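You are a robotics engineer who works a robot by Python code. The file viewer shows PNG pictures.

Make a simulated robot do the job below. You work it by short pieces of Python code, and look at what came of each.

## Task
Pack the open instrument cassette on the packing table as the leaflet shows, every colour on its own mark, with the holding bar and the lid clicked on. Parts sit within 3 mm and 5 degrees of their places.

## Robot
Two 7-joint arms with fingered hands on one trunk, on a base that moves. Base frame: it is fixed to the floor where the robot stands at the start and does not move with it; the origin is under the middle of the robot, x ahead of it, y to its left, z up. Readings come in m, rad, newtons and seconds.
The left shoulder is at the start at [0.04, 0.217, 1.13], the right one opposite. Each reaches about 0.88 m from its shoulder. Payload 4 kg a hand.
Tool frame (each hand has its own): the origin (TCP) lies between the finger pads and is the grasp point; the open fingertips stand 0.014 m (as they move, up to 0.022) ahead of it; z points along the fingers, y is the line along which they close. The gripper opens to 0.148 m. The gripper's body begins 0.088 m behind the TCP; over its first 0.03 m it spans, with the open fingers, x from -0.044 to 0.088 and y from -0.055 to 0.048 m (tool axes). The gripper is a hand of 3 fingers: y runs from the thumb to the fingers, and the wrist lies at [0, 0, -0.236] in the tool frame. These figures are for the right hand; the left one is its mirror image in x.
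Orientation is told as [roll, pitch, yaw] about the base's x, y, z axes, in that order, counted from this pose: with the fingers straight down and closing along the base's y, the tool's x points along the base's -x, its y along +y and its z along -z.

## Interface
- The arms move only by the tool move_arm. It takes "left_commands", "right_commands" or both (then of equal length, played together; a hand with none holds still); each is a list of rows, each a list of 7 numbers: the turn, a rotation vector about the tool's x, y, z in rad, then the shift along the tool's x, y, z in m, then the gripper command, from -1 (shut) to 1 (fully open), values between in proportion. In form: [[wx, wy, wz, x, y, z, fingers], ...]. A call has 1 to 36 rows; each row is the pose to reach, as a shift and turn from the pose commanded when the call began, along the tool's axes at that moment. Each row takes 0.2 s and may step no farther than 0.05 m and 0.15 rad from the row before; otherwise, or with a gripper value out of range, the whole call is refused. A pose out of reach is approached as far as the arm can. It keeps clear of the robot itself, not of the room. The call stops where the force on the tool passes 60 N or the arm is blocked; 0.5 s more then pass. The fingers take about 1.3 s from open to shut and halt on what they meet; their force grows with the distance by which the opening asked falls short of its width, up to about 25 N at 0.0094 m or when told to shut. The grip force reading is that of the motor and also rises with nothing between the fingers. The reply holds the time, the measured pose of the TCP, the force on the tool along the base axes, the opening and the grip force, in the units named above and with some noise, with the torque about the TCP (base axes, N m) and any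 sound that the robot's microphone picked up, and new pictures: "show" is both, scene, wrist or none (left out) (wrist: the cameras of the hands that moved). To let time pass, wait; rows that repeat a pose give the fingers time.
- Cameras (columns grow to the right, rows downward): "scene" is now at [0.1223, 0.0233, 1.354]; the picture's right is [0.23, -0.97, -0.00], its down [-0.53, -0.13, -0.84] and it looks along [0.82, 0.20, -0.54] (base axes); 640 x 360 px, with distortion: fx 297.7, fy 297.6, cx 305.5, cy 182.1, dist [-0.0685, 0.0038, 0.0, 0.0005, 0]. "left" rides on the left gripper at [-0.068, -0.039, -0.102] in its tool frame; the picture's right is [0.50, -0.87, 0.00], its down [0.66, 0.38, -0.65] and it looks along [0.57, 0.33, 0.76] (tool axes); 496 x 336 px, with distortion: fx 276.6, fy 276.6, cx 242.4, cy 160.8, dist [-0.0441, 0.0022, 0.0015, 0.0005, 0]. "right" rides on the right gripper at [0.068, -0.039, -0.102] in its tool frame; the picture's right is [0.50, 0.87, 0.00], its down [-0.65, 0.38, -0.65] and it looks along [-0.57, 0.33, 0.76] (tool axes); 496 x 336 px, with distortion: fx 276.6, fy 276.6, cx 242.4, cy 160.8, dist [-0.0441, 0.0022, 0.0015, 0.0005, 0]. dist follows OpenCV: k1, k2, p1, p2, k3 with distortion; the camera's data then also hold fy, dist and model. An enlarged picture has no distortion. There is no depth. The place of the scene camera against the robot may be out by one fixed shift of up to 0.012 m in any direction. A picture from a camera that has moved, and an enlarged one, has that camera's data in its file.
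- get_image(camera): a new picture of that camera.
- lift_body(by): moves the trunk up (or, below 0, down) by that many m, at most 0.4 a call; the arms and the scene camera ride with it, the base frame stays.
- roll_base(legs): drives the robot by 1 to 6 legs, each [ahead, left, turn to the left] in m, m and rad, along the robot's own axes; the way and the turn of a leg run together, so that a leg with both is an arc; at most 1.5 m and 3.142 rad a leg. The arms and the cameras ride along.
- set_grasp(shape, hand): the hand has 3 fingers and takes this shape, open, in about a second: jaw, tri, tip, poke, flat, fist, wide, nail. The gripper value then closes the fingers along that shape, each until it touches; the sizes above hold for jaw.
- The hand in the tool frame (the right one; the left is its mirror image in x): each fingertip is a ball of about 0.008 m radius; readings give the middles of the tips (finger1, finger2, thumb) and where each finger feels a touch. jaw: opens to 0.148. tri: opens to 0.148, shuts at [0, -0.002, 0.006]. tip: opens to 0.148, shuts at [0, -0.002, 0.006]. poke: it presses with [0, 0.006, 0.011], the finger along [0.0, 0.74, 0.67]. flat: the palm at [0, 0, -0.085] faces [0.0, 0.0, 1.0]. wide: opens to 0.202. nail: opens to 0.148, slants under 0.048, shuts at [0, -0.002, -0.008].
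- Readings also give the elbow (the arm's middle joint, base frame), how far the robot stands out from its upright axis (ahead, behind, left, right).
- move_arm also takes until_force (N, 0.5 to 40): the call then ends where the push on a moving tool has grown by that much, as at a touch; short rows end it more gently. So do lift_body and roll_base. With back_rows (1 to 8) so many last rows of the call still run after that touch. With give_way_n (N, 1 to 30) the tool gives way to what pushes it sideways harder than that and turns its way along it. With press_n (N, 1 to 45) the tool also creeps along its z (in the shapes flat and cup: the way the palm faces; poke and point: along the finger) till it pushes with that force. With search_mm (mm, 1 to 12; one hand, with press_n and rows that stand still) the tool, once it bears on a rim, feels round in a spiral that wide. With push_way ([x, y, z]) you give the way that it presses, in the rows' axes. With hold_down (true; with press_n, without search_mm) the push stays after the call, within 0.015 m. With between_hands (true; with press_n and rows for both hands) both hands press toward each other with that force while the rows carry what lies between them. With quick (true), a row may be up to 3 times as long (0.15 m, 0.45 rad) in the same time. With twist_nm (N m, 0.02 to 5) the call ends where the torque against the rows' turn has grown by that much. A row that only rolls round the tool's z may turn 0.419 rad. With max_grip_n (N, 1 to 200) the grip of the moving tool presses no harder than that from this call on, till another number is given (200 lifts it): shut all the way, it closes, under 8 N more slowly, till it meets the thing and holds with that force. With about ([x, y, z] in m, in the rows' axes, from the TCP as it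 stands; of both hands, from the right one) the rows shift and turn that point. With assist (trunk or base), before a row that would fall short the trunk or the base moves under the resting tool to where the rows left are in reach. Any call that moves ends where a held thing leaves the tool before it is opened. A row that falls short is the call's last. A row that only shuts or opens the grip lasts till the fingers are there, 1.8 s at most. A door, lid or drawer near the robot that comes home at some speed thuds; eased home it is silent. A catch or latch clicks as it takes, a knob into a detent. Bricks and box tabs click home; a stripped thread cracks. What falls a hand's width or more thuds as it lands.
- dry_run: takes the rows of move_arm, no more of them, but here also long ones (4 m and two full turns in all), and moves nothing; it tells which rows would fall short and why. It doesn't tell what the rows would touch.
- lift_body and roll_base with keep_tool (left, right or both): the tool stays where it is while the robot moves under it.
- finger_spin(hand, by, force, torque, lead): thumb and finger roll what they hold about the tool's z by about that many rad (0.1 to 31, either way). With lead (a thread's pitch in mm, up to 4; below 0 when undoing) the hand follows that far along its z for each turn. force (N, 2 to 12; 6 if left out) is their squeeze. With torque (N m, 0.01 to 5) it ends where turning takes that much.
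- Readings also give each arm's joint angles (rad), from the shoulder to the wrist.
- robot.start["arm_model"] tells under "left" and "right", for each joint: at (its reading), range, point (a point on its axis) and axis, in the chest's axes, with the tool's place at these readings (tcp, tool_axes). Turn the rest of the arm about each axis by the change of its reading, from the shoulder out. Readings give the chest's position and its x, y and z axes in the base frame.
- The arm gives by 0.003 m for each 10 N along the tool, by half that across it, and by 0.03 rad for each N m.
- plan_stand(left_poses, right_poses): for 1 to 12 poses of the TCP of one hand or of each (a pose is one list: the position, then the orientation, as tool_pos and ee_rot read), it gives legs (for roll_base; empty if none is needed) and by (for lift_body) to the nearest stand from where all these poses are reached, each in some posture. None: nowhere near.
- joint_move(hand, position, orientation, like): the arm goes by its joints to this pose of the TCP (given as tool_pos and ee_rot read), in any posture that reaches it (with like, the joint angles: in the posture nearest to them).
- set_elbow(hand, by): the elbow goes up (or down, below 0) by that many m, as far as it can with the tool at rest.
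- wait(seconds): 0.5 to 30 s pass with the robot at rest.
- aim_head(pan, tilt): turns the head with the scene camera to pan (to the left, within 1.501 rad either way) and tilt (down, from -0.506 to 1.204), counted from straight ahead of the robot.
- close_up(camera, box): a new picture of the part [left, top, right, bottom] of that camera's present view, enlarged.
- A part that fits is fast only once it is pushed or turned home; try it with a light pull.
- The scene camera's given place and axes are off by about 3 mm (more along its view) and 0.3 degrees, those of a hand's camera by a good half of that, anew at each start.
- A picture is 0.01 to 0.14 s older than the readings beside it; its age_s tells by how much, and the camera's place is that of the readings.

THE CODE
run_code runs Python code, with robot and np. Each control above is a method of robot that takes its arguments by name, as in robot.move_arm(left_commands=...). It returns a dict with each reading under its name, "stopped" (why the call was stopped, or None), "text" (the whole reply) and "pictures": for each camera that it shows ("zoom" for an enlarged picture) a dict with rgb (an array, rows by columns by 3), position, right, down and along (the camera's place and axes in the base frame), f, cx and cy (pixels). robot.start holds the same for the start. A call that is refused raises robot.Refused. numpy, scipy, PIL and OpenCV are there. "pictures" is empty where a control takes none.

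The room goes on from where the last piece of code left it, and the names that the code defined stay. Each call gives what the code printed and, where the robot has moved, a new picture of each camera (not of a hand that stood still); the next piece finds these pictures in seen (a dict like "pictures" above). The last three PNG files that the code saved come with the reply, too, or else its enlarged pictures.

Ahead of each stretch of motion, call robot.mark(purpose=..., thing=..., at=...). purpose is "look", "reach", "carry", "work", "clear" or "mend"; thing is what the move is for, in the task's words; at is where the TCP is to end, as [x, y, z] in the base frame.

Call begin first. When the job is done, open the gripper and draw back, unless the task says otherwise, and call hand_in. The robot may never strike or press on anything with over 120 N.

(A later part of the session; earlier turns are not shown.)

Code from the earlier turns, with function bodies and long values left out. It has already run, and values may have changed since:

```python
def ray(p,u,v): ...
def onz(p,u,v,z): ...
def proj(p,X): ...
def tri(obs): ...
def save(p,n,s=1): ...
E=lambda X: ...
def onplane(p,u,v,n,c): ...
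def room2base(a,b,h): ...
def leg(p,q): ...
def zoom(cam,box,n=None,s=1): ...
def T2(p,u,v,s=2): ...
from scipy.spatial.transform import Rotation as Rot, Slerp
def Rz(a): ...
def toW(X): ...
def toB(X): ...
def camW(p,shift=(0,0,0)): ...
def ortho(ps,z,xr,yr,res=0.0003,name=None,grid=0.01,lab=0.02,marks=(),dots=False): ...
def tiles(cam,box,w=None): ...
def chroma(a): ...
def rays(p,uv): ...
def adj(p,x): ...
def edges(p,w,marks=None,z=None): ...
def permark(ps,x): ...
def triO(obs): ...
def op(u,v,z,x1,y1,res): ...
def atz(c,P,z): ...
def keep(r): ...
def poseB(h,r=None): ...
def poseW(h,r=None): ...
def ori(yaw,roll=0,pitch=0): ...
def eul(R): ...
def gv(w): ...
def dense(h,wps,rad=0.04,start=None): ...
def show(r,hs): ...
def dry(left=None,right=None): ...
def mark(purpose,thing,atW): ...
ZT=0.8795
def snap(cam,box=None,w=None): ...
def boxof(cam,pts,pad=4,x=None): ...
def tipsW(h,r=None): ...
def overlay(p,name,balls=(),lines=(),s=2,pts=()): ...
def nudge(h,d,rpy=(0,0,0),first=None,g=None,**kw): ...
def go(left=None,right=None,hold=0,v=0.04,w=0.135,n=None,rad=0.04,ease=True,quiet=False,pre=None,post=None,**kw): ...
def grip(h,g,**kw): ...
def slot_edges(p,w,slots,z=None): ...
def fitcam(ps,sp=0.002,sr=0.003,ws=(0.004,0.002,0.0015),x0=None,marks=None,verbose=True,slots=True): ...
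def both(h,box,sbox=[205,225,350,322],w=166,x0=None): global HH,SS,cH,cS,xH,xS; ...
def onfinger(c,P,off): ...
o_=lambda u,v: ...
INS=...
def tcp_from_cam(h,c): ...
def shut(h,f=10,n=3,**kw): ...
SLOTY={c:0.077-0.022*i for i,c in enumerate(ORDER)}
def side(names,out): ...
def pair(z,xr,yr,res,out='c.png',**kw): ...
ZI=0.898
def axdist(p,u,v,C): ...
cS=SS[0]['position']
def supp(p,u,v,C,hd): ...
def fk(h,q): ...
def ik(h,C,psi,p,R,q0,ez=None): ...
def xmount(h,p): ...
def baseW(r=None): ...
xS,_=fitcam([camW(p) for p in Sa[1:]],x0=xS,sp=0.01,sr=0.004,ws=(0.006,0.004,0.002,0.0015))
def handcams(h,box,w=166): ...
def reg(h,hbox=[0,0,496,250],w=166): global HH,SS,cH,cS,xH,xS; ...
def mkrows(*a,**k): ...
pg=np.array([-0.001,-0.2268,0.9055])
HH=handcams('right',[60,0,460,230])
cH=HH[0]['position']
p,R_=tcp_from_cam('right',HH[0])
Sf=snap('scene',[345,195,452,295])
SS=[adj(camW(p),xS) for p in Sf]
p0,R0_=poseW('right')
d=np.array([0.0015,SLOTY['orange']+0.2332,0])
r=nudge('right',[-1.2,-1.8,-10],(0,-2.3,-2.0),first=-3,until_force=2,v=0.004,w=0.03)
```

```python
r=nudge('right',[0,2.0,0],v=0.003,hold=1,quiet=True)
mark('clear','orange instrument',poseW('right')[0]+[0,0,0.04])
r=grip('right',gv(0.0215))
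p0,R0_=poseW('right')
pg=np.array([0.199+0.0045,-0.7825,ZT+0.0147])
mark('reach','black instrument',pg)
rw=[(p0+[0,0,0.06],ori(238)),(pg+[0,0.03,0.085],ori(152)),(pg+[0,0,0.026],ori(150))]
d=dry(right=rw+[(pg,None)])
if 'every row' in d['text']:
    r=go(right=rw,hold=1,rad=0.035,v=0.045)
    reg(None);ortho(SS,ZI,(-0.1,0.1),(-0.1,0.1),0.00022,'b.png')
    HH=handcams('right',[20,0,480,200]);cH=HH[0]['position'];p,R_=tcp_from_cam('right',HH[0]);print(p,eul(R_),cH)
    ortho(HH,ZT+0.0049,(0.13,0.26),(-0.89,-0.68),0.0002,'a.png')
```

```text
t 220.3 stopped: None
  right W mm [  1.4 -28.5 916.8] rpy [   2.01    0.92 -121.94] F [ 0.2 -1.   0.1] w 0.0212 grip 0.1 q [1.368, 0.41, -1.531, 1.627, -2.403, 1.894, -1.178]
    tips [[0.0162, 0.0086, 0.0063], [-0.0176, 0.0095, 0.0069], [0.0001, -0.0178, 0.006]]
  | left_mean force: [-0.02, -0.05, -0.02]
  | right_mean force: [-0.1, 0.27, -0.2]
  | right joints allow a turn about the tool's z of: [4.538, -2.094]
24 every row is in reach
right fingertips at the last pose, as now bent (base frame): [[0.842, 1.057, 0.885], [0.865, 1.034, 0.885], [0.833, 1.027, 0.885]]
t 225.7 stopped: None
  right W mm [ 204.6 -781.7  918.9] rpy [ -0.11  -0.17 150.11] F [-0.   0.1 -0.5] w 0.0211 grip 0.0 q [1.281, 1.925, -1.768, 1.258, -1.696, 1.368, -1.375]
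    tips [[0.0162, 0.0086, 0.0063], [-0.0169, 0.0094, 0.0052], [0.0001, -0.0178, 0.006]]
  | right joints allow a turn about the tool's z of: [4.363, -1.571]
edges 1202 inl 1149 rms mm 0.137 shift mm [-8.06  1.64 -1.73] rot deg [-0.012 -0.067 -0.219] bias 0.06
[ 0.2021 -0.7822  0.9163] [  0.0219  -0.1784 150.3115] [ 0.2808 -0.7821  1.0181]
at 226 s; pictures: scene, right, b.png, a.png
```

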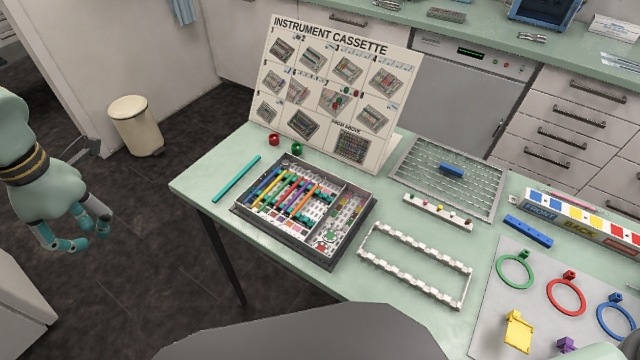

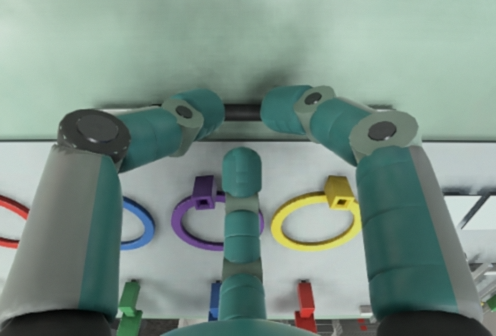

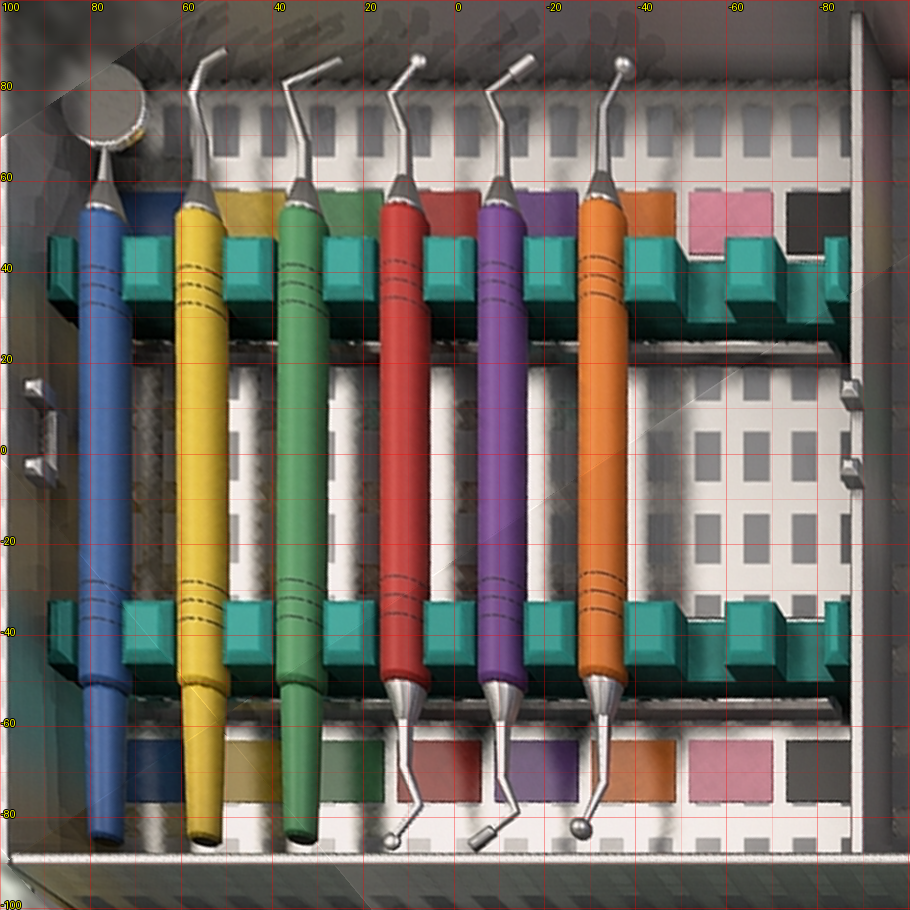

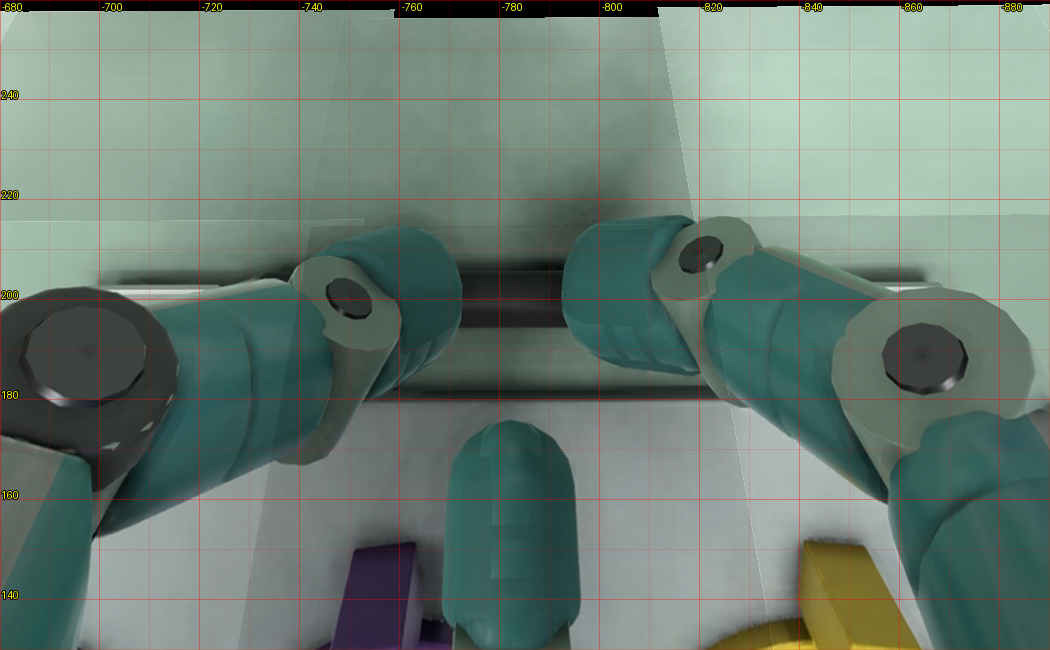

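```python
print(INS, SLOTY)
print(poseW('right'))
```

```text
{'red': array([-0.0016, -0.2073,  0.8962]), 'purple': array([-0.0013, -0.285 ,  0.8962]), 'orange': array([-0.0013, -0.3628,  0.8962]), 'yellow': array([ 0.1492, -0.0944,  0.8844]), 'blue': array([ 0.3617, -0.9368,  0.8844]), 'green': array([ 0.2342, -0.8455,  0.8844]), 'black': array([ 0.195 , -0.7845,  0.8844]), 'pink': array([ 0.375 , -0.579 ,  0.8844])} {'blue': 0.077, 'yellow': 0.055, 'green': 0.033, 'red': 0.010999999999999996, 'purple': -0.010999999999999996, 'orange': -0.03299999999999999, 'pink': -0.05500000000000001, 'black': -0.077}
(array([ 0.2046, -0.7817,  0.9189]), array([[ 0.867 , -0.4984, -0.0016],
       [-0.4983, -0.867 ,  0.0032],
       [-0.003 , -0.002 , -1.    ]]))
at 226 s; pictures: none, as the robot has not moved
```

```python
p=robot.get_image(camera='right')['pictures']['right'];save(p,'r.png',2)
p=robot.get_image(camera='scene')['pictures']['scene'];save(p,'s.png',2)
H=handcams('right',[0,0,496,336],w=166)
ortho(H,0.8844,(0.11,0.29),(-0.89,-0.68),0.0003,'o.png')
print(np.round(tipsW('right')*1e3,1))
```

```text
[[ 214.4 -797.2  912.5]
 [ 185.3 -781.4  913.7]
 [ 213.6 -766.3  912.9]]
at 226 s; pictures: r.png, s.png, o.png
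```

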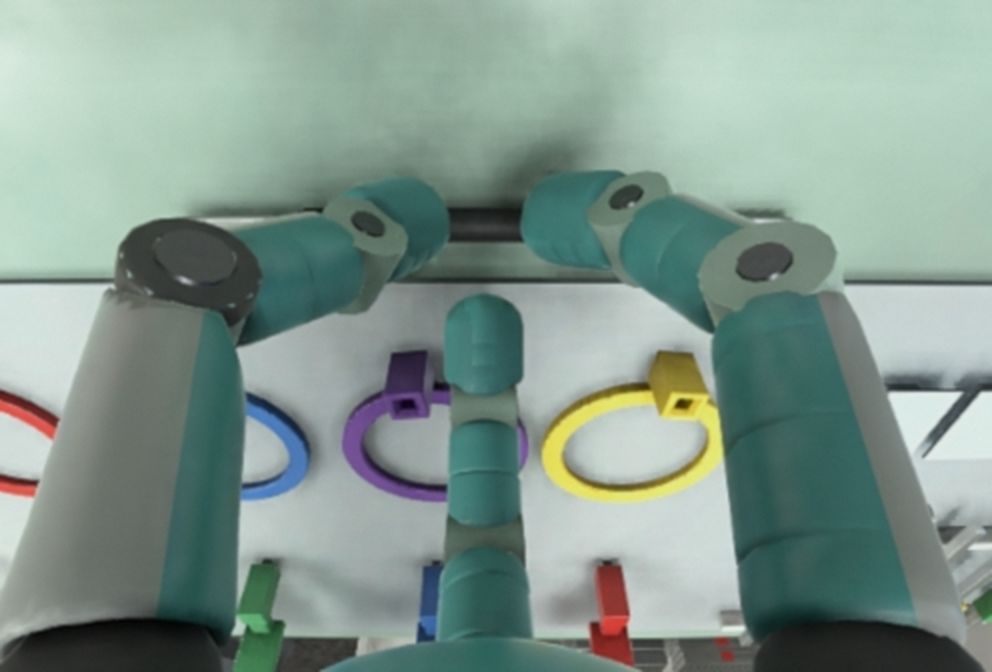

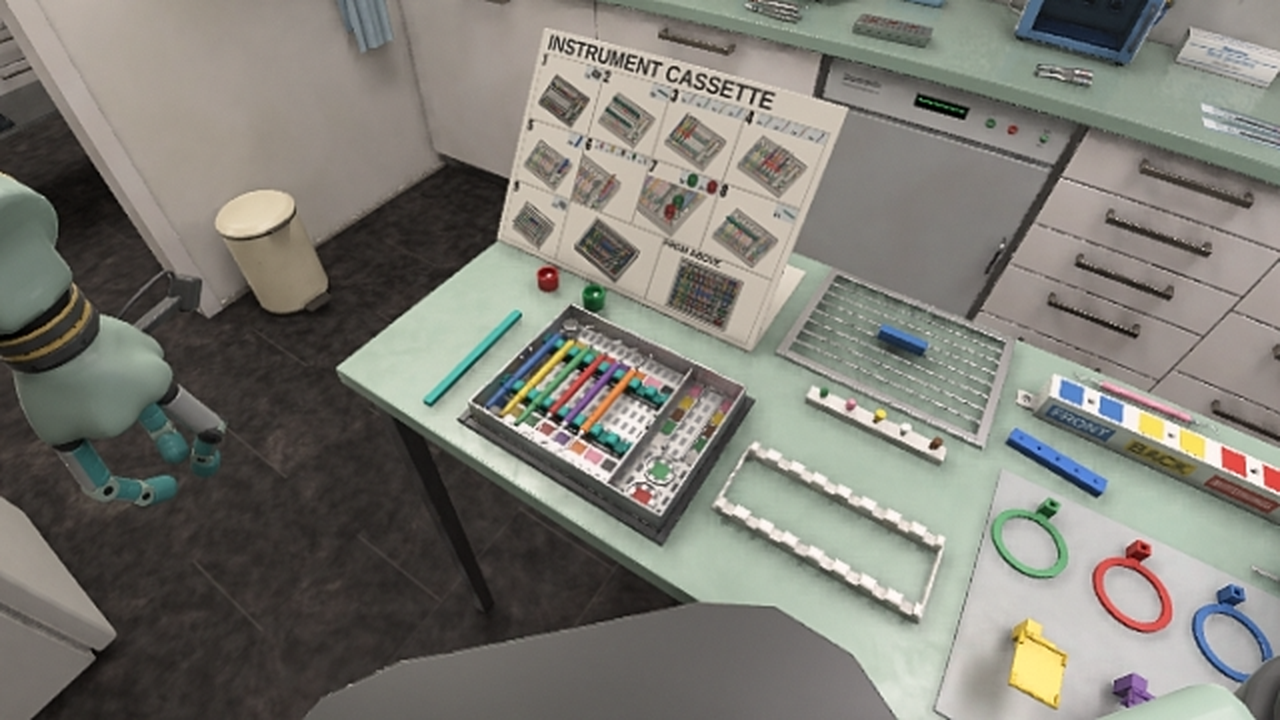

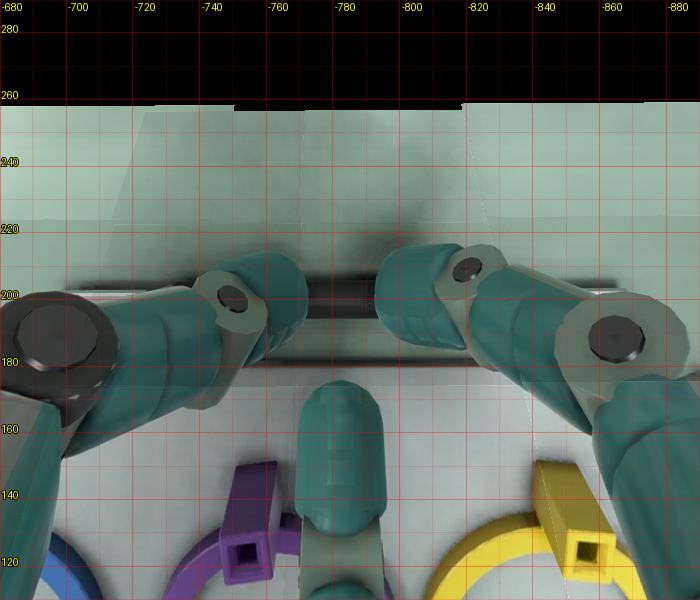

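```python
mark('reach','black instrument',[0.2055,-0.7827,0.8945])
r=nudge('right',[1,-1,-28],first=-8,until_force=3,v=0.006)
r=shut('right',3,n=4,press_n=4)
print({k:v for k,v in r.items() if 'touch' in k})
```

```text
t 227.7 stopped: stopped in row 7 (right hand): the force on the tool changed by as much as was asked; the commanded pose now lies on the row's line, as far along as the tool got
  right W mm [ 208.  -781.9  894.4] rpy [ -0.11  -0.17 150.11] F [-0.5  0.3  1.1] w 0.0223 grip 0.0 q [1.306, 1.888, -1.864, 1.222, -1.635, 1.29, -1.367]
    tips [[0.0162, 0.0086, 0.0063], [-0.0157, 0.0086, 0.0058], [0.0002, -0.0191, 0.0059]]
  | right_touch: [-, [-0.0126, 0.0107, 0.0149], -]
  | right joints allow a turn about the tool's z of: [4.363, -1.571]
  | stopped in row 7 (right hand): the force on the tool changed by as much as was asked; the commanded pose now lies on the row's line, as far along as the tool got
t 229.5 stopped: None
  right W mm [ 206.8 -782.5  894.2] rpy [ -0.11  -0.17 150.11] F [-0.1  0.1  3.3] w 0.0016 grip 3.2 q [1.304, 1.888, -1.864, 1.222, -1.634, 1.288, -1.367]
    tips [[0.007, 0.0028, 0.0055], [-0.0141, 0.0085, 0.0056], [-0.0004, -0.0073, 0.0053]]
  | left_mean force: [-0.05, -0.02, 0.25]
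  | right_mean force: [0.0, 0.09, 3.78]
  | right_touch: [-, [-0.01, 0.0059, 0.0108], [-0.0023, -0.0028, 0.0083]]
  | right joints allow a turn about the tool's z of: [4.363, -1.571]
{'right_touch': [None, [-0.01, 0.0059, 0.0108], [-0.0023, -0.0028, 0.0083]]}
at 230 s; pictures: scene, right
```

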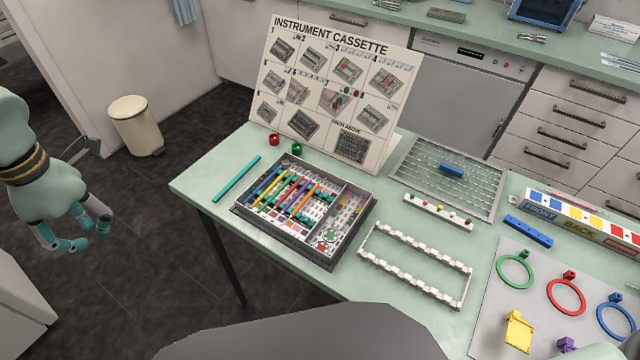

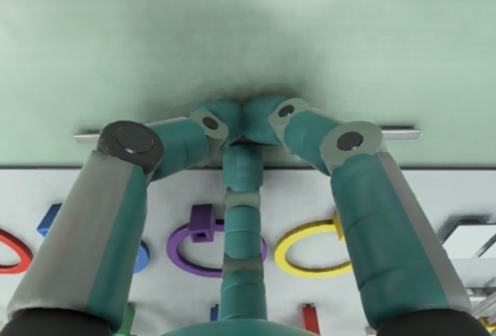

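```python
mark('carry','black instrument',[0.0,SLOTY['black']+0.0065,0.908])
r=nudge('right',[0,0,25],v=0.008)
print(r['right_touch'])
H=handcams('right',[0,0,496,250],w=166)
p,R_=tcp_from_cam('right',H[0]);print(p,eul(R_))
ortho(H,p[2]-0.009,(0.15,0.25),(-0.89,-0.68),0.00025,'o.png',marks=[p[:2]])
```

```text
t 231.0 stopped: None
  right W mm [ 206.6 -782.1  917.1] rpy [ -0.11  -0.17 150.11] F [ 0.1  0.3 -0.4] w 0.0016 grip 2.6 q [1.255, 1.918, -1.759, 1.253, -1.676, 1.356, -1.375]
    tips [[0.007, 0.0028, 0.0055], [-0.0139, 0.0079, 0.007], [-0.0004, -0.0073, 0.0053]]
  | right_touch: [-, [-0.009, 0.005, 0.0094], -]
  | right joints allow a turn about the tool's z of: [4.363, -1.571]
[None, [-0.009, 0.005, 0.0094], None]
[ 0.204  -0.7814  0.9166] [  0.0846  -0.2139 150.2263]
at 231 s; pictures: scene, right, o.png
```

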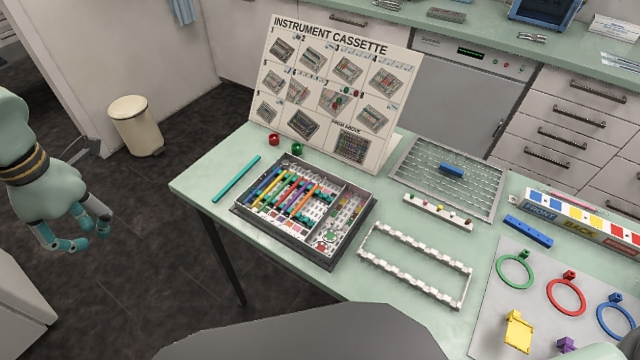

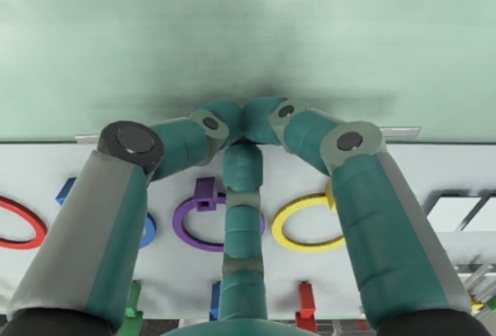

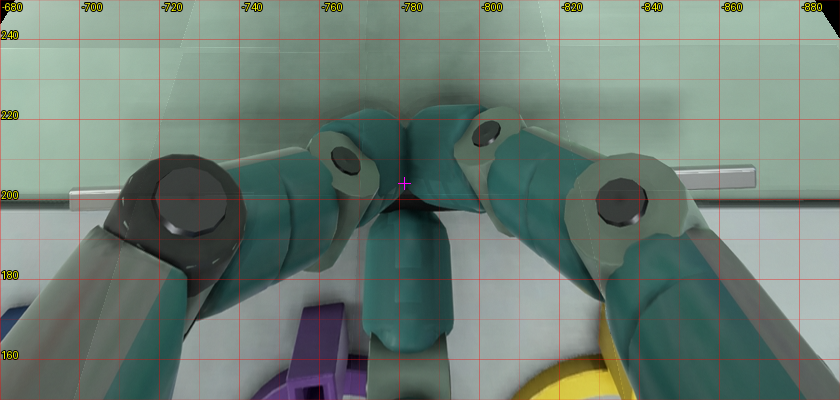

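```python
wp=[(np.array([0.200,-0.74,0.95]),ori(152),None),(np.array([0.12,-0.40,0.95]),ori(200),None),(np.array([0.0,-0.10,0.948]),ori(238),None),(np.array([-0.002,SLOTY['black']+0.0055,0.932]),ori(238.3),None)]
r=dry(right=wp)
print(len(mkrows('right',wp,0.03,0.11)))
```

```text
21 every row is in reach
right fingertips at the last pose, as now bent (base frame): [[0.822, 0.298, 0.928], [0.834, 0.315, 0.927], [0.833, 0.295, 0.928]]
27
at 231 s; pictures: scene
```

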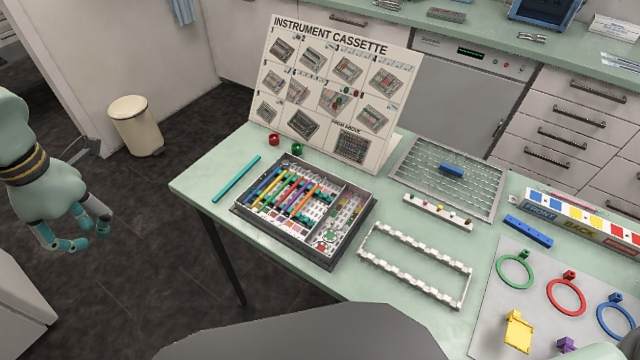

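```python
r=go(right=wp,n=35,v=0.03,w=0.11)
print(r['right_touch'])
reg('right')
p,R_=tcp_from_cam('right',HH[0])
pair(p[2]-0.0095,(-0.1,0.1),(-0.11,-0.02),0.00022,marks=[(0,SLOTY['black']),(0.086,SLOTY['black']),(-0.086,SLOTY['black'])])
```

```text
t 237.9 stopped: stopped in row 33 (right hand): the held thing left the tool; the commanded pose is now the measured one
  right W mm [  15.6 -133.5  949.2] rpy [   0.06    0.06 -126.3 ] F [-1.2  0.8  0.2] w 0.0007 grip 3.0 q [1.374, 0.702, -1.463, 1.981, -2.367, 1.967, -1.091]
    tips [[0.0061, 0.0034, 0.006], [-0.0097, 0.0048, 0.0056], [-0.0003, -0.0063, 0.0057]]
  | right joints allow a turn about the tool's z of: [4.363, -2.094]
  | stopped in row 33 (right hand): the held thing left the tool; the commanded pose is now the measured one
Traceback (most recent call last):
  File "code100", line 2, in <module>
    print(r['right_touch'])
          ~^^^^^^^^^^^^^^^
KeyError: 'right_touch'
at 238 s; pictures: scene, right
```

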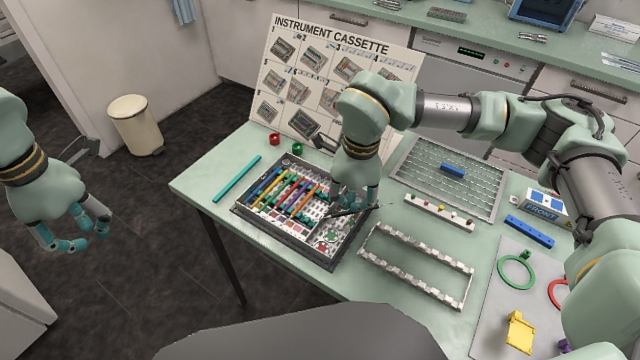

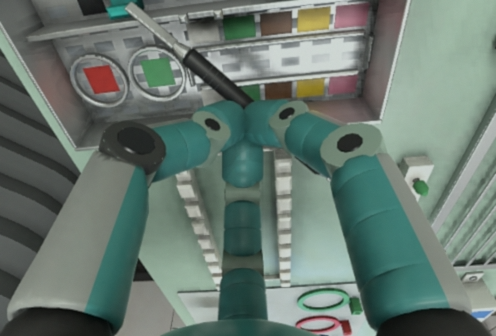

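```python
sb=boxof('scene',[[x,y,0.9] for x in(-0.11,0.13) for y in(0.0,-0.24)],pad=0)
print(sb)
p=zoom('scene',sb,'z.png',2)
p=robot.get_image(camera='right')['pictures']['right'];save(p,'r.png',2)
```

```text
[np.float64(260.51592003312345), np.float64(162.72181764901973), np.float64(411.4427565952855), np.float64(293.11269231247)]
at 238 s; pictures: z.png, r.png
```

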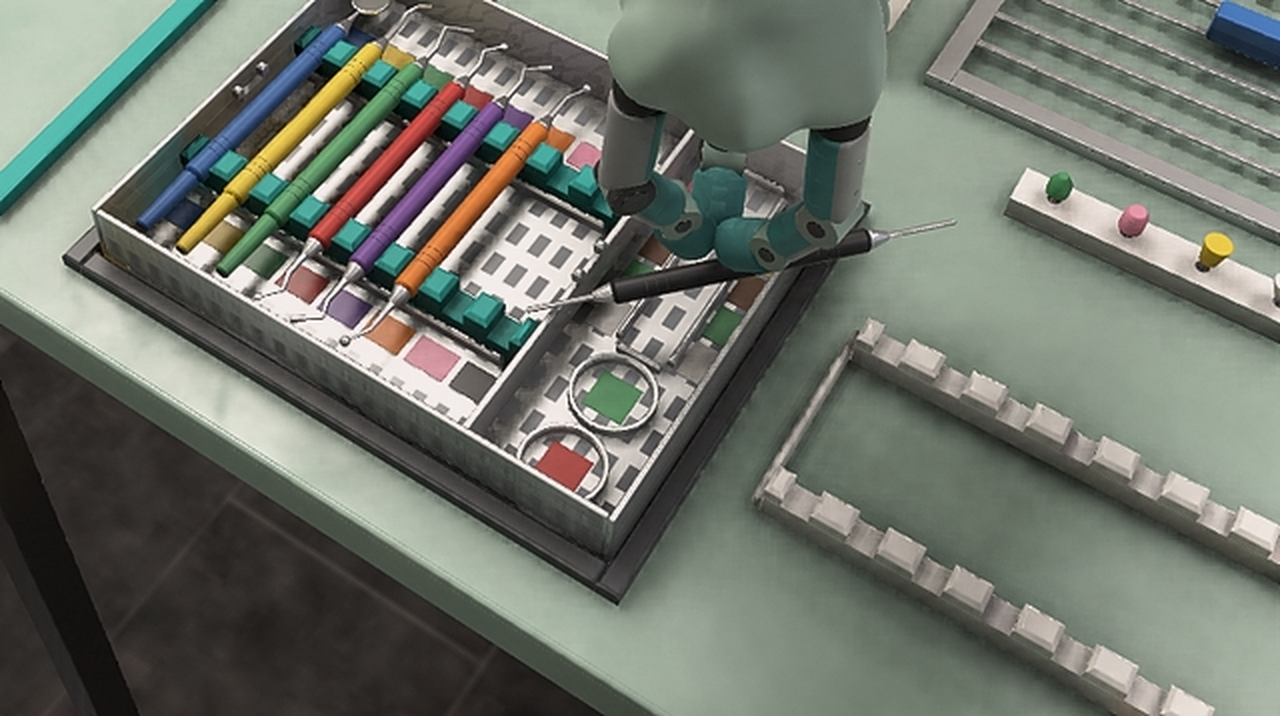

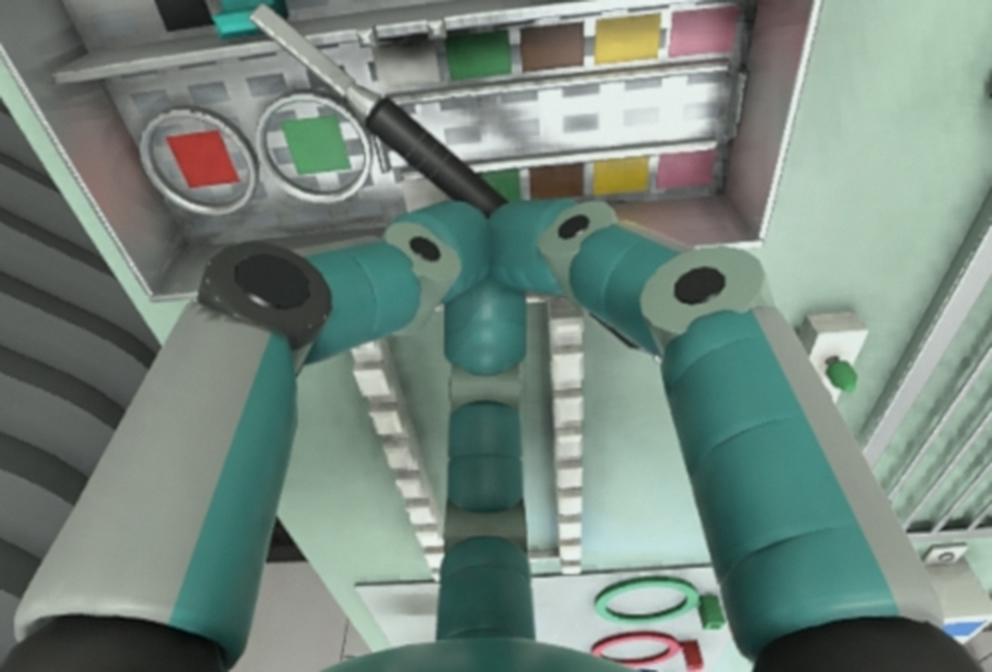

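```python
reg('right',[0,0,496,250])
sb=boxof('scene',[[x,y,0.91] for x in(-0.06,0.09) for y in(-0.06,-0.23)],pad=0)
S2=[adj(camW(p),xS) for p in snap('scene',sb)]
ortho(S2,0.912,(-0.06,0.09),(-0.23,-0.06),0.0002,'a.png')
ortho(HH,0.912,(-0.06,0.09),(-0.23,-0.06),0.0002,'b.png')
```

```text
edges 901 inl 854 rms mm 0.133 shift mm [-8.29  2.55 -1.66] rot deg [-0.053 -0.074 -0.221] bias 0.06
edges 485 inl 479 rms mm 0.107 shift mm [-1.52 -3.03 -3.41] rot deg [-0.245 -0.142  0.048] bias -0.02
derived tcp [  14.5 -137.1  948.4] [   0.33    0.07 -126.17] dx [-0.6  0.1 -0.5] cS [-0.3423 -0.2634  1.4335] cH [ 0.0226 -0.059   1.0503]
at 238 s; pictures: a.png, b.png
```

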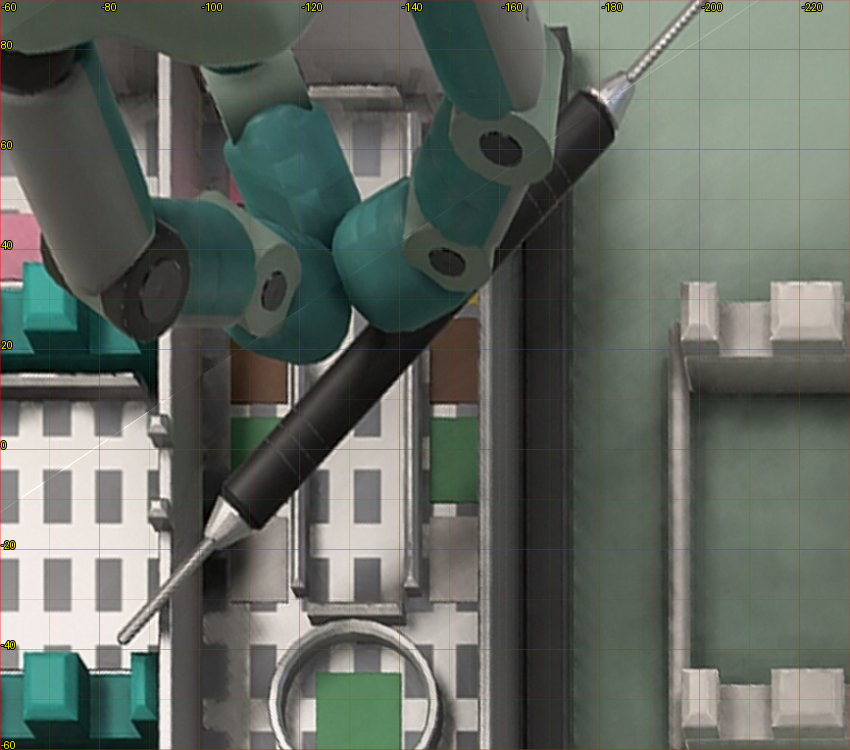

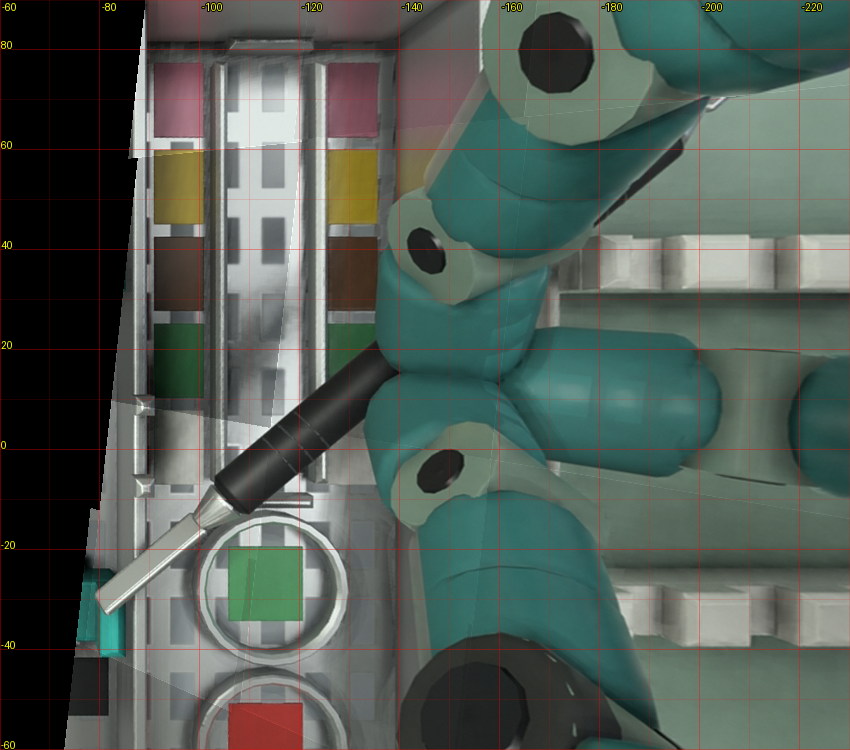

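```python
f=lambda u,v:op(u,v,0.912,0.09,-0.06,0.0002)
A,e=triO([(cS,f(240,509)),(cH,f(230,499))]);print(A*1e3,e)
T,e=triO([(cS,f(122,640)),(cH,f(102,603))]);print(T*1e3,e)
Bp=f(602,106)
for z in (0.916,0.920,0.924,0.928):
    B=cS+(Bp-cS)*(z-cS[2])/(Bp[2]-cS[2]);print(z,B*1e3,np.linalg.norm(B-A)*1e3, (B-A)/np.linalg.norm(B-A),(A-T)/np.linalg.norm(A-T))
    t=(-0.157-A[1])/(B[1]-A[1]);print('  at wall',(A+t*(B-A))*1e3)
```

```text
[ -10.3936 -107.1651  909.3984] 0.21
[-33.6339 -81.7763 904.2812] 0.08
0.916 [  65.5476 -181.1361  916.    ] 106.21846344465548 [ 0.715  -0.6964  0.0622] [ 0.6679 -0.7296  0.1471]
  at wall [  40.7686 -157.      913.8459]
0.92 [  62.3952 -181.7722  920.    ] 104.77037291014626 [ 0.6947 -0.7121  0.1012] [ 0.6679 -0.7296  0.1471]
  at wall [  38.2267 -157.      916.4799]
0.924 [  59.2428 -182.4083  924.    ] 103.55667356675309 [ 0.6724 -0.7266  0.141 ] [ 0.6679 -0.7296  0.1471]
  at wall [  35.7278 -157.      919.0693]
0.928 [  56.0904 -183.0445  928.    ] 102.58568505392661 [ 0.6481 -0.7397  0.1813] [ 0.6679 -0.7296  0.1471]
  at wall [  33.2708 -157.      921.6153]
at 238 s; pictures: none, as the robot has not moved
```

```python
B=cS+(Bp-cS)*(0.9232-cS[2])/(Bp[2]-cS[2])
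Cb=(A+B)/2;a_=(B-A)/np.linalg.norm(B-A);print(Cb*1e3,a_)
az=np.degrees(np.arctan2(a_[1],a_[0]));pit=np.arcsin(a_[2])
n_=np.array([-a_[1],a_[0],0]);n_/=np.linalg.norm(n_)
def Rgrasp(tilt):
    R0=ori(az+90-150+360)
    Rp=Rot.from_rotvec(-n_*pit).as_matrix()
    Rt=Rot.from_rotvec(-a_*np.radians(tilt)).as_matrix()
    return Rt@Rp@R0
Rg=Rgrasp(35);print(Rg, eul(Rg))
s1=np.array([0.866,0.5,0])  # finger1 direction in the tool frame
print('single dir',Rg@s1,'rod in tool',Rg.T@a_)
rod_t=0.0055*s1+np.array([0,0,0.0065])
Pg=Cb-Rg@rod_t;print('grasp tcp',Pg*1e3)
off=np.array([-0.0011,-0.0036,-0.0008])
Ph=Pg-Rg[:,2]*0.024-off
print(Ph*1e3)
r=dry(right=[(Ph,Rg,gv(0.028)),(Pg-off,Rg,None)])
r=dry(right=[(Ph,Rg,gv(0.028)),(np.array([0,-0.082,0.925]),ori(300),None)])
```

```text
[  24.7398 -144.7231  916.2992] [ 0.6771 -0.7238  0.133 ]
[[ 0.2247  0.9115 -0.3445]
 [ 0.7983 -0.3749 -0.4714]
 [-0.5588 -0.1691 -0.8119]] [ -11.7634  -33.9738 -105.7182]
single dir [ 0.6503  0.5039 -0.5685] rod in tool [-0.5    0.866  0.   ]
grasp tcp [  23.402  -144.4303  924.7029]
[  32.7689 -129.517   944.988 ]
8 every row is in reach
right fingertips at the last pose, as now bent (base frame): [[0.822, 0.375, 0.918], [0.828, 0.386, 0.927], [0.833, 0.373, 0.923]]
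15 every row is in reach
right fingertips at the last pose, as now bent (base frame): [[0.828, 0.305, 0.92], [0.824, 0.319, 0.921], [0.837, 0.313, 0.92]]
at 238 s; pictures: scene
```

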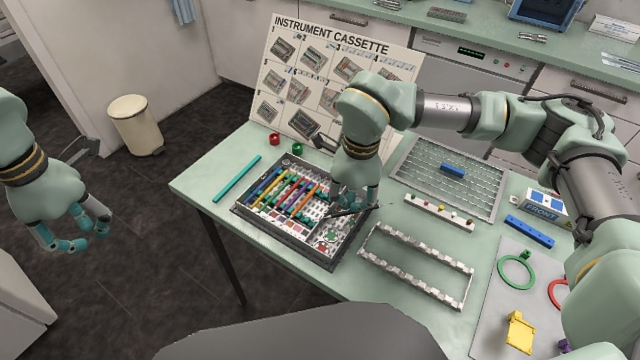

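```python
mark('mend','black instrument',Pg-off)
r=go(right=[(Ph+np.array([0,0,0.003]),Rg,gv(0.028))],hold=1,v=0.02,w=0.11)
reg('right',[0,0,496,250])
p,R_=tcp_from_cam('right',HH[0]);print('rod in tool',(R_.T@(Cb-p))*1e3, (R_.T@(Cb-p))@s1*1e3)
S2=[adj(camW(q),xS) for q in snap('scene',sb)]
ortho(S2,0.912,(-0.06,0.09),(-0.23,-0.06),0.0002,'a.png')
ortho(HH,0.912,(-0.06,0.09),(-0.23,-0.06),0.0002,'b.png')
```

```text
t 240.7 stopped: None
  right W mm [  32.3 -129.   949.4] rpy [ -11.46  -33.69 -105.96] F [-0.1  0.3  0.1] w 0.0282 grip 0.0 q [1.52, 0.417, -1.799, 1.222, -1.984, 2.279, -2.032]
    tips [[0.0185, 0.0106, 0.0061], [-0.0193, 0.0107, 0.0061], [0.0002, -0.022, 0.0061]]
  | right joints allow a turn about the tool's z of: [5.411, -0.873]
edges 871 inl 840 rms mm 0.146 shift mm [-8.07  1.97 -1.7 ] rot deg [-0.043 -0.073 -0.209] bias 0.08
edges 125 inl 121 rms mm 0.066 shift mm [-0.31 -2.67 -1.27] rot deg [-0.072 -0.073  0.245] bias -0.04
derived tcp [  32.8 -132.   949. ] [ -11.45  -33.73 -105.79] dx [ 0.4  1.6 -0.4] cS [-0.3423 -0.2622  1.4334] cH [ 0.0472 -0.0151  1.0008]
rod in tool [ 6.1447  2.7849 35.3731] 6.713704551295089
at 241 s; pictures: scene, right, a.png, b.png
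```

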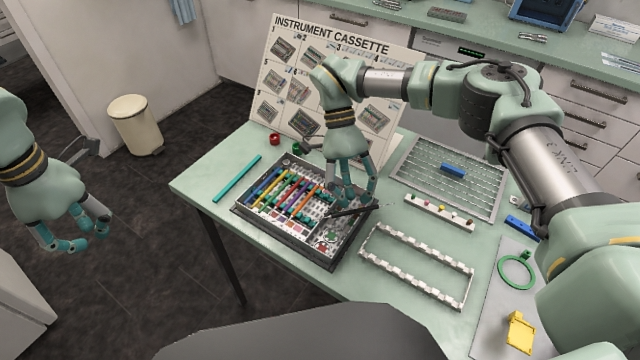

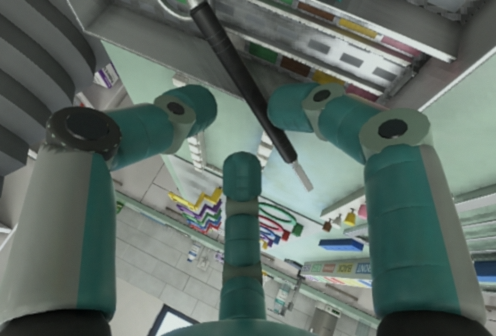

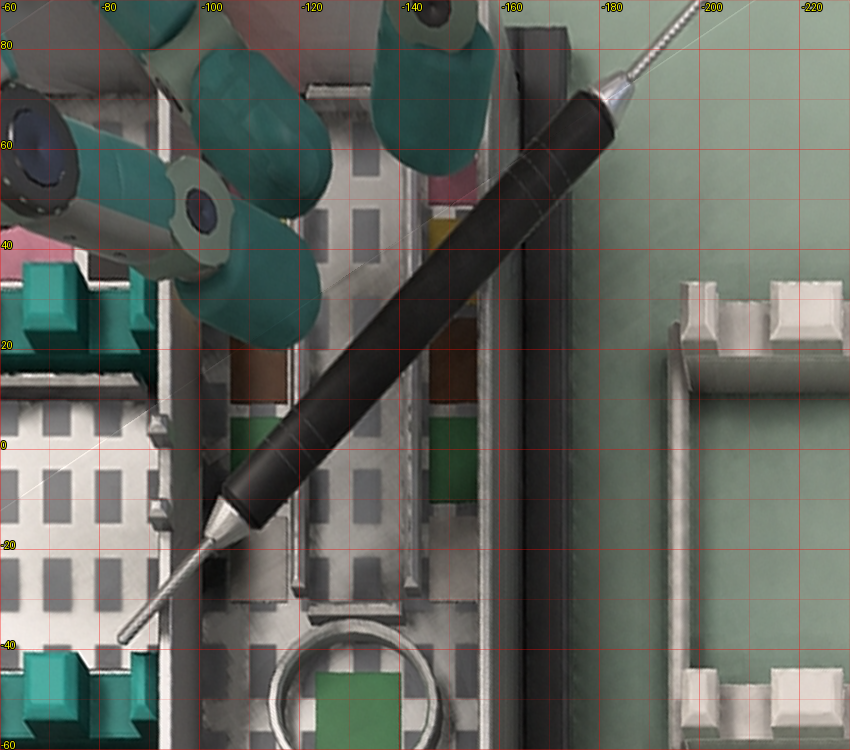

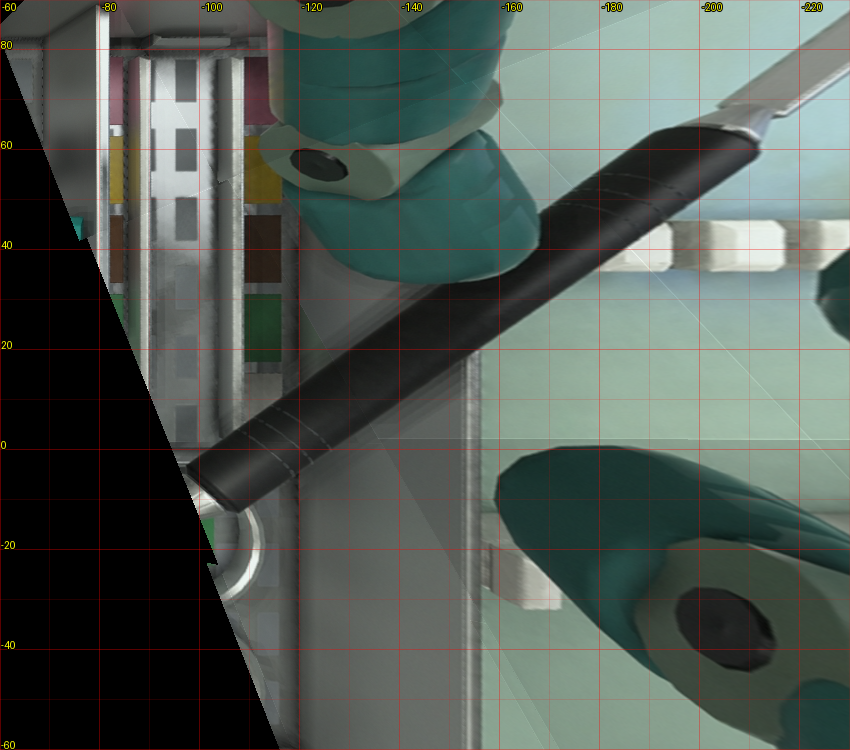

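```python
A2,e=triO([(cS,f(240,509)),(cH,f(215,488))]);print(A2*1e3,e)
B2,e=triO([(cS,f(602,106)),(cH,f(715,143))]);print(B2*1e3,e,np.linalg.norm(B2-A2))
C2=(A2+B2)/2;a2=(B2-A2)/np.linalg.norm(B2-A2);print(C2*1e3,a2,R_.T@a2)
rt=R_.T@(C2-p);print('rod in tool',rt*1e3,'along single',rt@s1*1e3,'along rod',rt@np.array([-0.5,0.866,0])*1e3)
pr,Rr=poseW('right');d=R_@(rt-rod_t);print('move',d*1e3)
```

```text
[  -9.8059 -106.8917  908.3854] 0.23
[  60.0604 -182.0503  922.2542] 0.45 0.10354934543903462
[  25.1273 -144.471   915.3198] [ 0.6747 -0.7258  0.1339] [-0.5026  0.8645  0.003 ]
rod in tool [ 6.9779  3.2064 35.9216] along single 7.646037636832711 along rod -0.7122227135771935
move [ -9.0586 -12.2167 -25.2872]
at 241 s; pictures: none, as the robot has not moved
```

```python
r=go(right=[(pr+d-0.018*Rr[:,2],Rr,None),(pr+d,Rr,None)],v=0.006,rad=0.002,until_force=2,hold=1)
H=handcams('right',[0,0,496,250],w=166)
p2,R2=tcp_from_cam('right',H[0]);print(p2*1e3,(R2.T@(C2-p2))*1e3)
save(robot.get_image(camera='right')['pictures']['right'],'r.png',2)
```

```text
t 242.7 stopped: None
  right W mm [  23.4 -141.4  922.2] rpy [ -11.57  -33.69 -105.96] F [-0.3 -1.   0.1] w 0.0282 grip 0.1 q [1.461, 0.445, -1.778, 1.279, -1.993, 2.22, -1.962]
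    tips [[0.0185, 0.0106, 0.0061], [-0.0193, 0.0107, 0.0061], [0.0002, -0.022, 0.0061]]
  | right joints allow a turn about the tool's z of: [5.411, -1.047]
[  23.6578 -145.5237  922.6283] [5.2416 2.1397 4.9627]
at 243 s; pictures: scene, right, r.png
```

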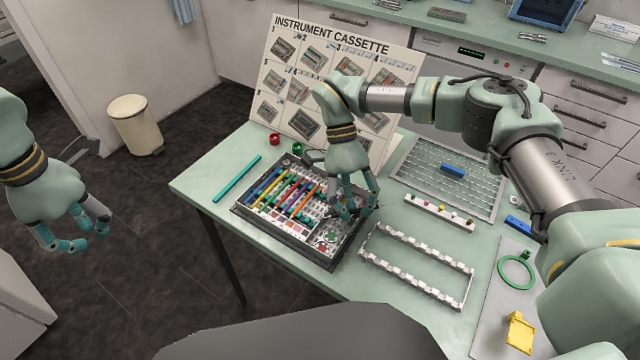

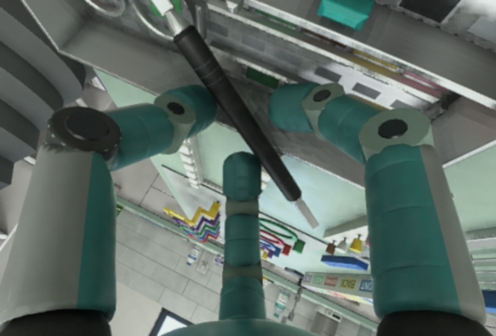

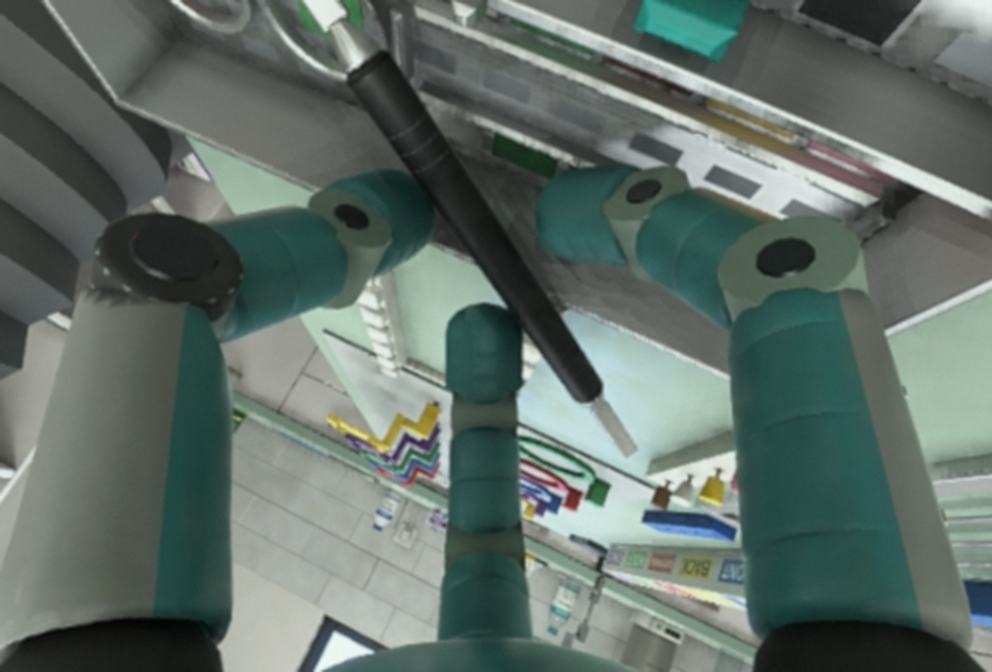

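```python
r=shut('right',3,n=4)
save(robot.get_image(camera='right')['pictures']['right'],'r.png',2)
```

```text
t 244.3 stopped: None
  right W mm [  23.4 -141.9  922.2] rpy [ -11.46  -33.69 -105.96] F [-0.8 -0.9  0.5] w 0.0104 grip 2.9 q [1.461, 0.445, -1.778, 1.279, -1.993, 2.22, -1.962]
    tips [[0.0143, 0.0086, 0.0055], [-0.0114, 0.0042, 0.0069], [0.0001, -0.0118, 0.0053]]
  | left_mean force: [-0.11, 0.0, 0.12]
  | right_mean force: [0.07, 0.38, 0.28]
  | right_touch: [[0.0087, 0.0055, 0.0054], [-0.0062, 0.0076, 0.0107], [0.006, -0.0085, 0.0048]]
  | right joints allow a turn about the tool's z of: [5.411, -1.047]
at 244 s; pictures: scene, right, r.png
```

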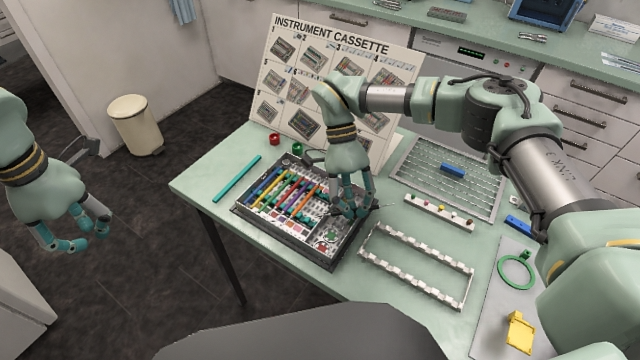

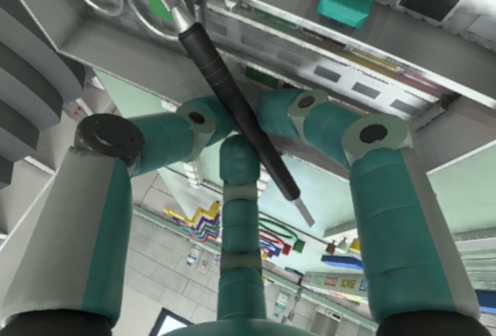

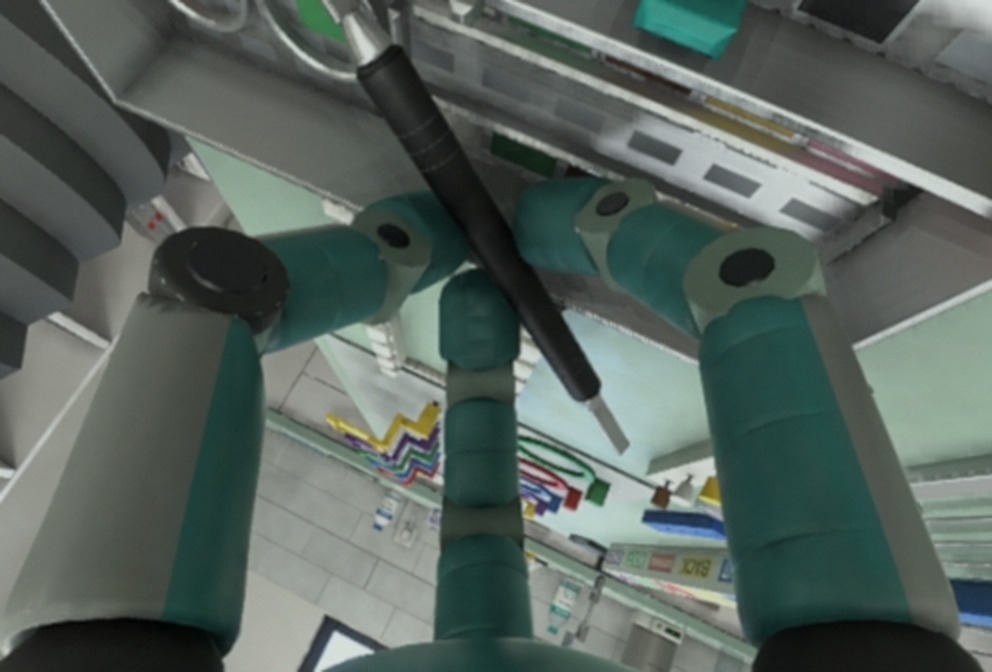

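```python
mark('carry','black instrument',[0.0,-0.079,0.921])
p0,R0=poseW('right')
Rm=Rot.from_rotvec(0.15*Rot.from_matrix(ori(300)@R0.T).as_rotvec()).as_matrix()@R0
r=go(right=[(p0+np.array([0.002,0.003,0.018]),R0,None),(np.array([0.012,-0.11,0.945]),Rot.from_rotvec(0.6*Rot.from_matrix(ori(300)@R0.T).as_rotvec()).as_matrix()@R0,None),(np.array([0.0,-0.079,0.931]),ori(300),None)],v=0.012,w=0.1,rad=0.012,hold=1)
reg('right')
p,R_=tcp_from_cam('right',HH[0])
pair(p[2]-0.0053,(-0.1,0.1),(-0.125,-0.025),0.00022,marks=[(0,SLOTY['black']),(0.0518,SLOTY['black']),(-0.0518,SLOTY['black'])])
```

```text
t 247.5 stopped: None
  right W mm [  0.4 -80.  932.6] rpy [ -0.46  -0.06 -60.01] F [-0.1 -1.5 -0.9] w 0.0103 grip 3.0 q [1.466, 0.553, -1.639, 1.817, -2.234, 1.775, -2.15]
    tips [[0.0136, 0.0069, 0.0064], [-0.009, 0.0027, 0.0057], [0.0001, -0.0118, 0.0053]]
  | right_touch: [[0.0095, 0.0048, 0.0044], [-0.0035, 0.0071, 0.0048], [0.0059, -0.0089, 0.0052]]
  | right joints allow a turn about the tool's z of: [5.585, -1.047]
edges 910 inl 843 rms mm 0.149 shift mm [-7.55  1.48 -1.45] rot deg [-0.001 -0.011 -0.224] bias 0.06
edges 422 inl 347 rms mm 0.122 shift mm [ 2.5  -3.94 -2.89] rot deg [ 0.002 -0.222 -0.054] bias -0.00
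derived tcp [  5.2 -83.4 930.8] [ -0.33  -0.12 -60.01] dx [ 0.  -1.8  0. ] cS [-0.3419 -0.263   1.4349] cH [-0.0622 -0.0436  1.0329]
at 247 s; pictures: scene, right, c.png
```

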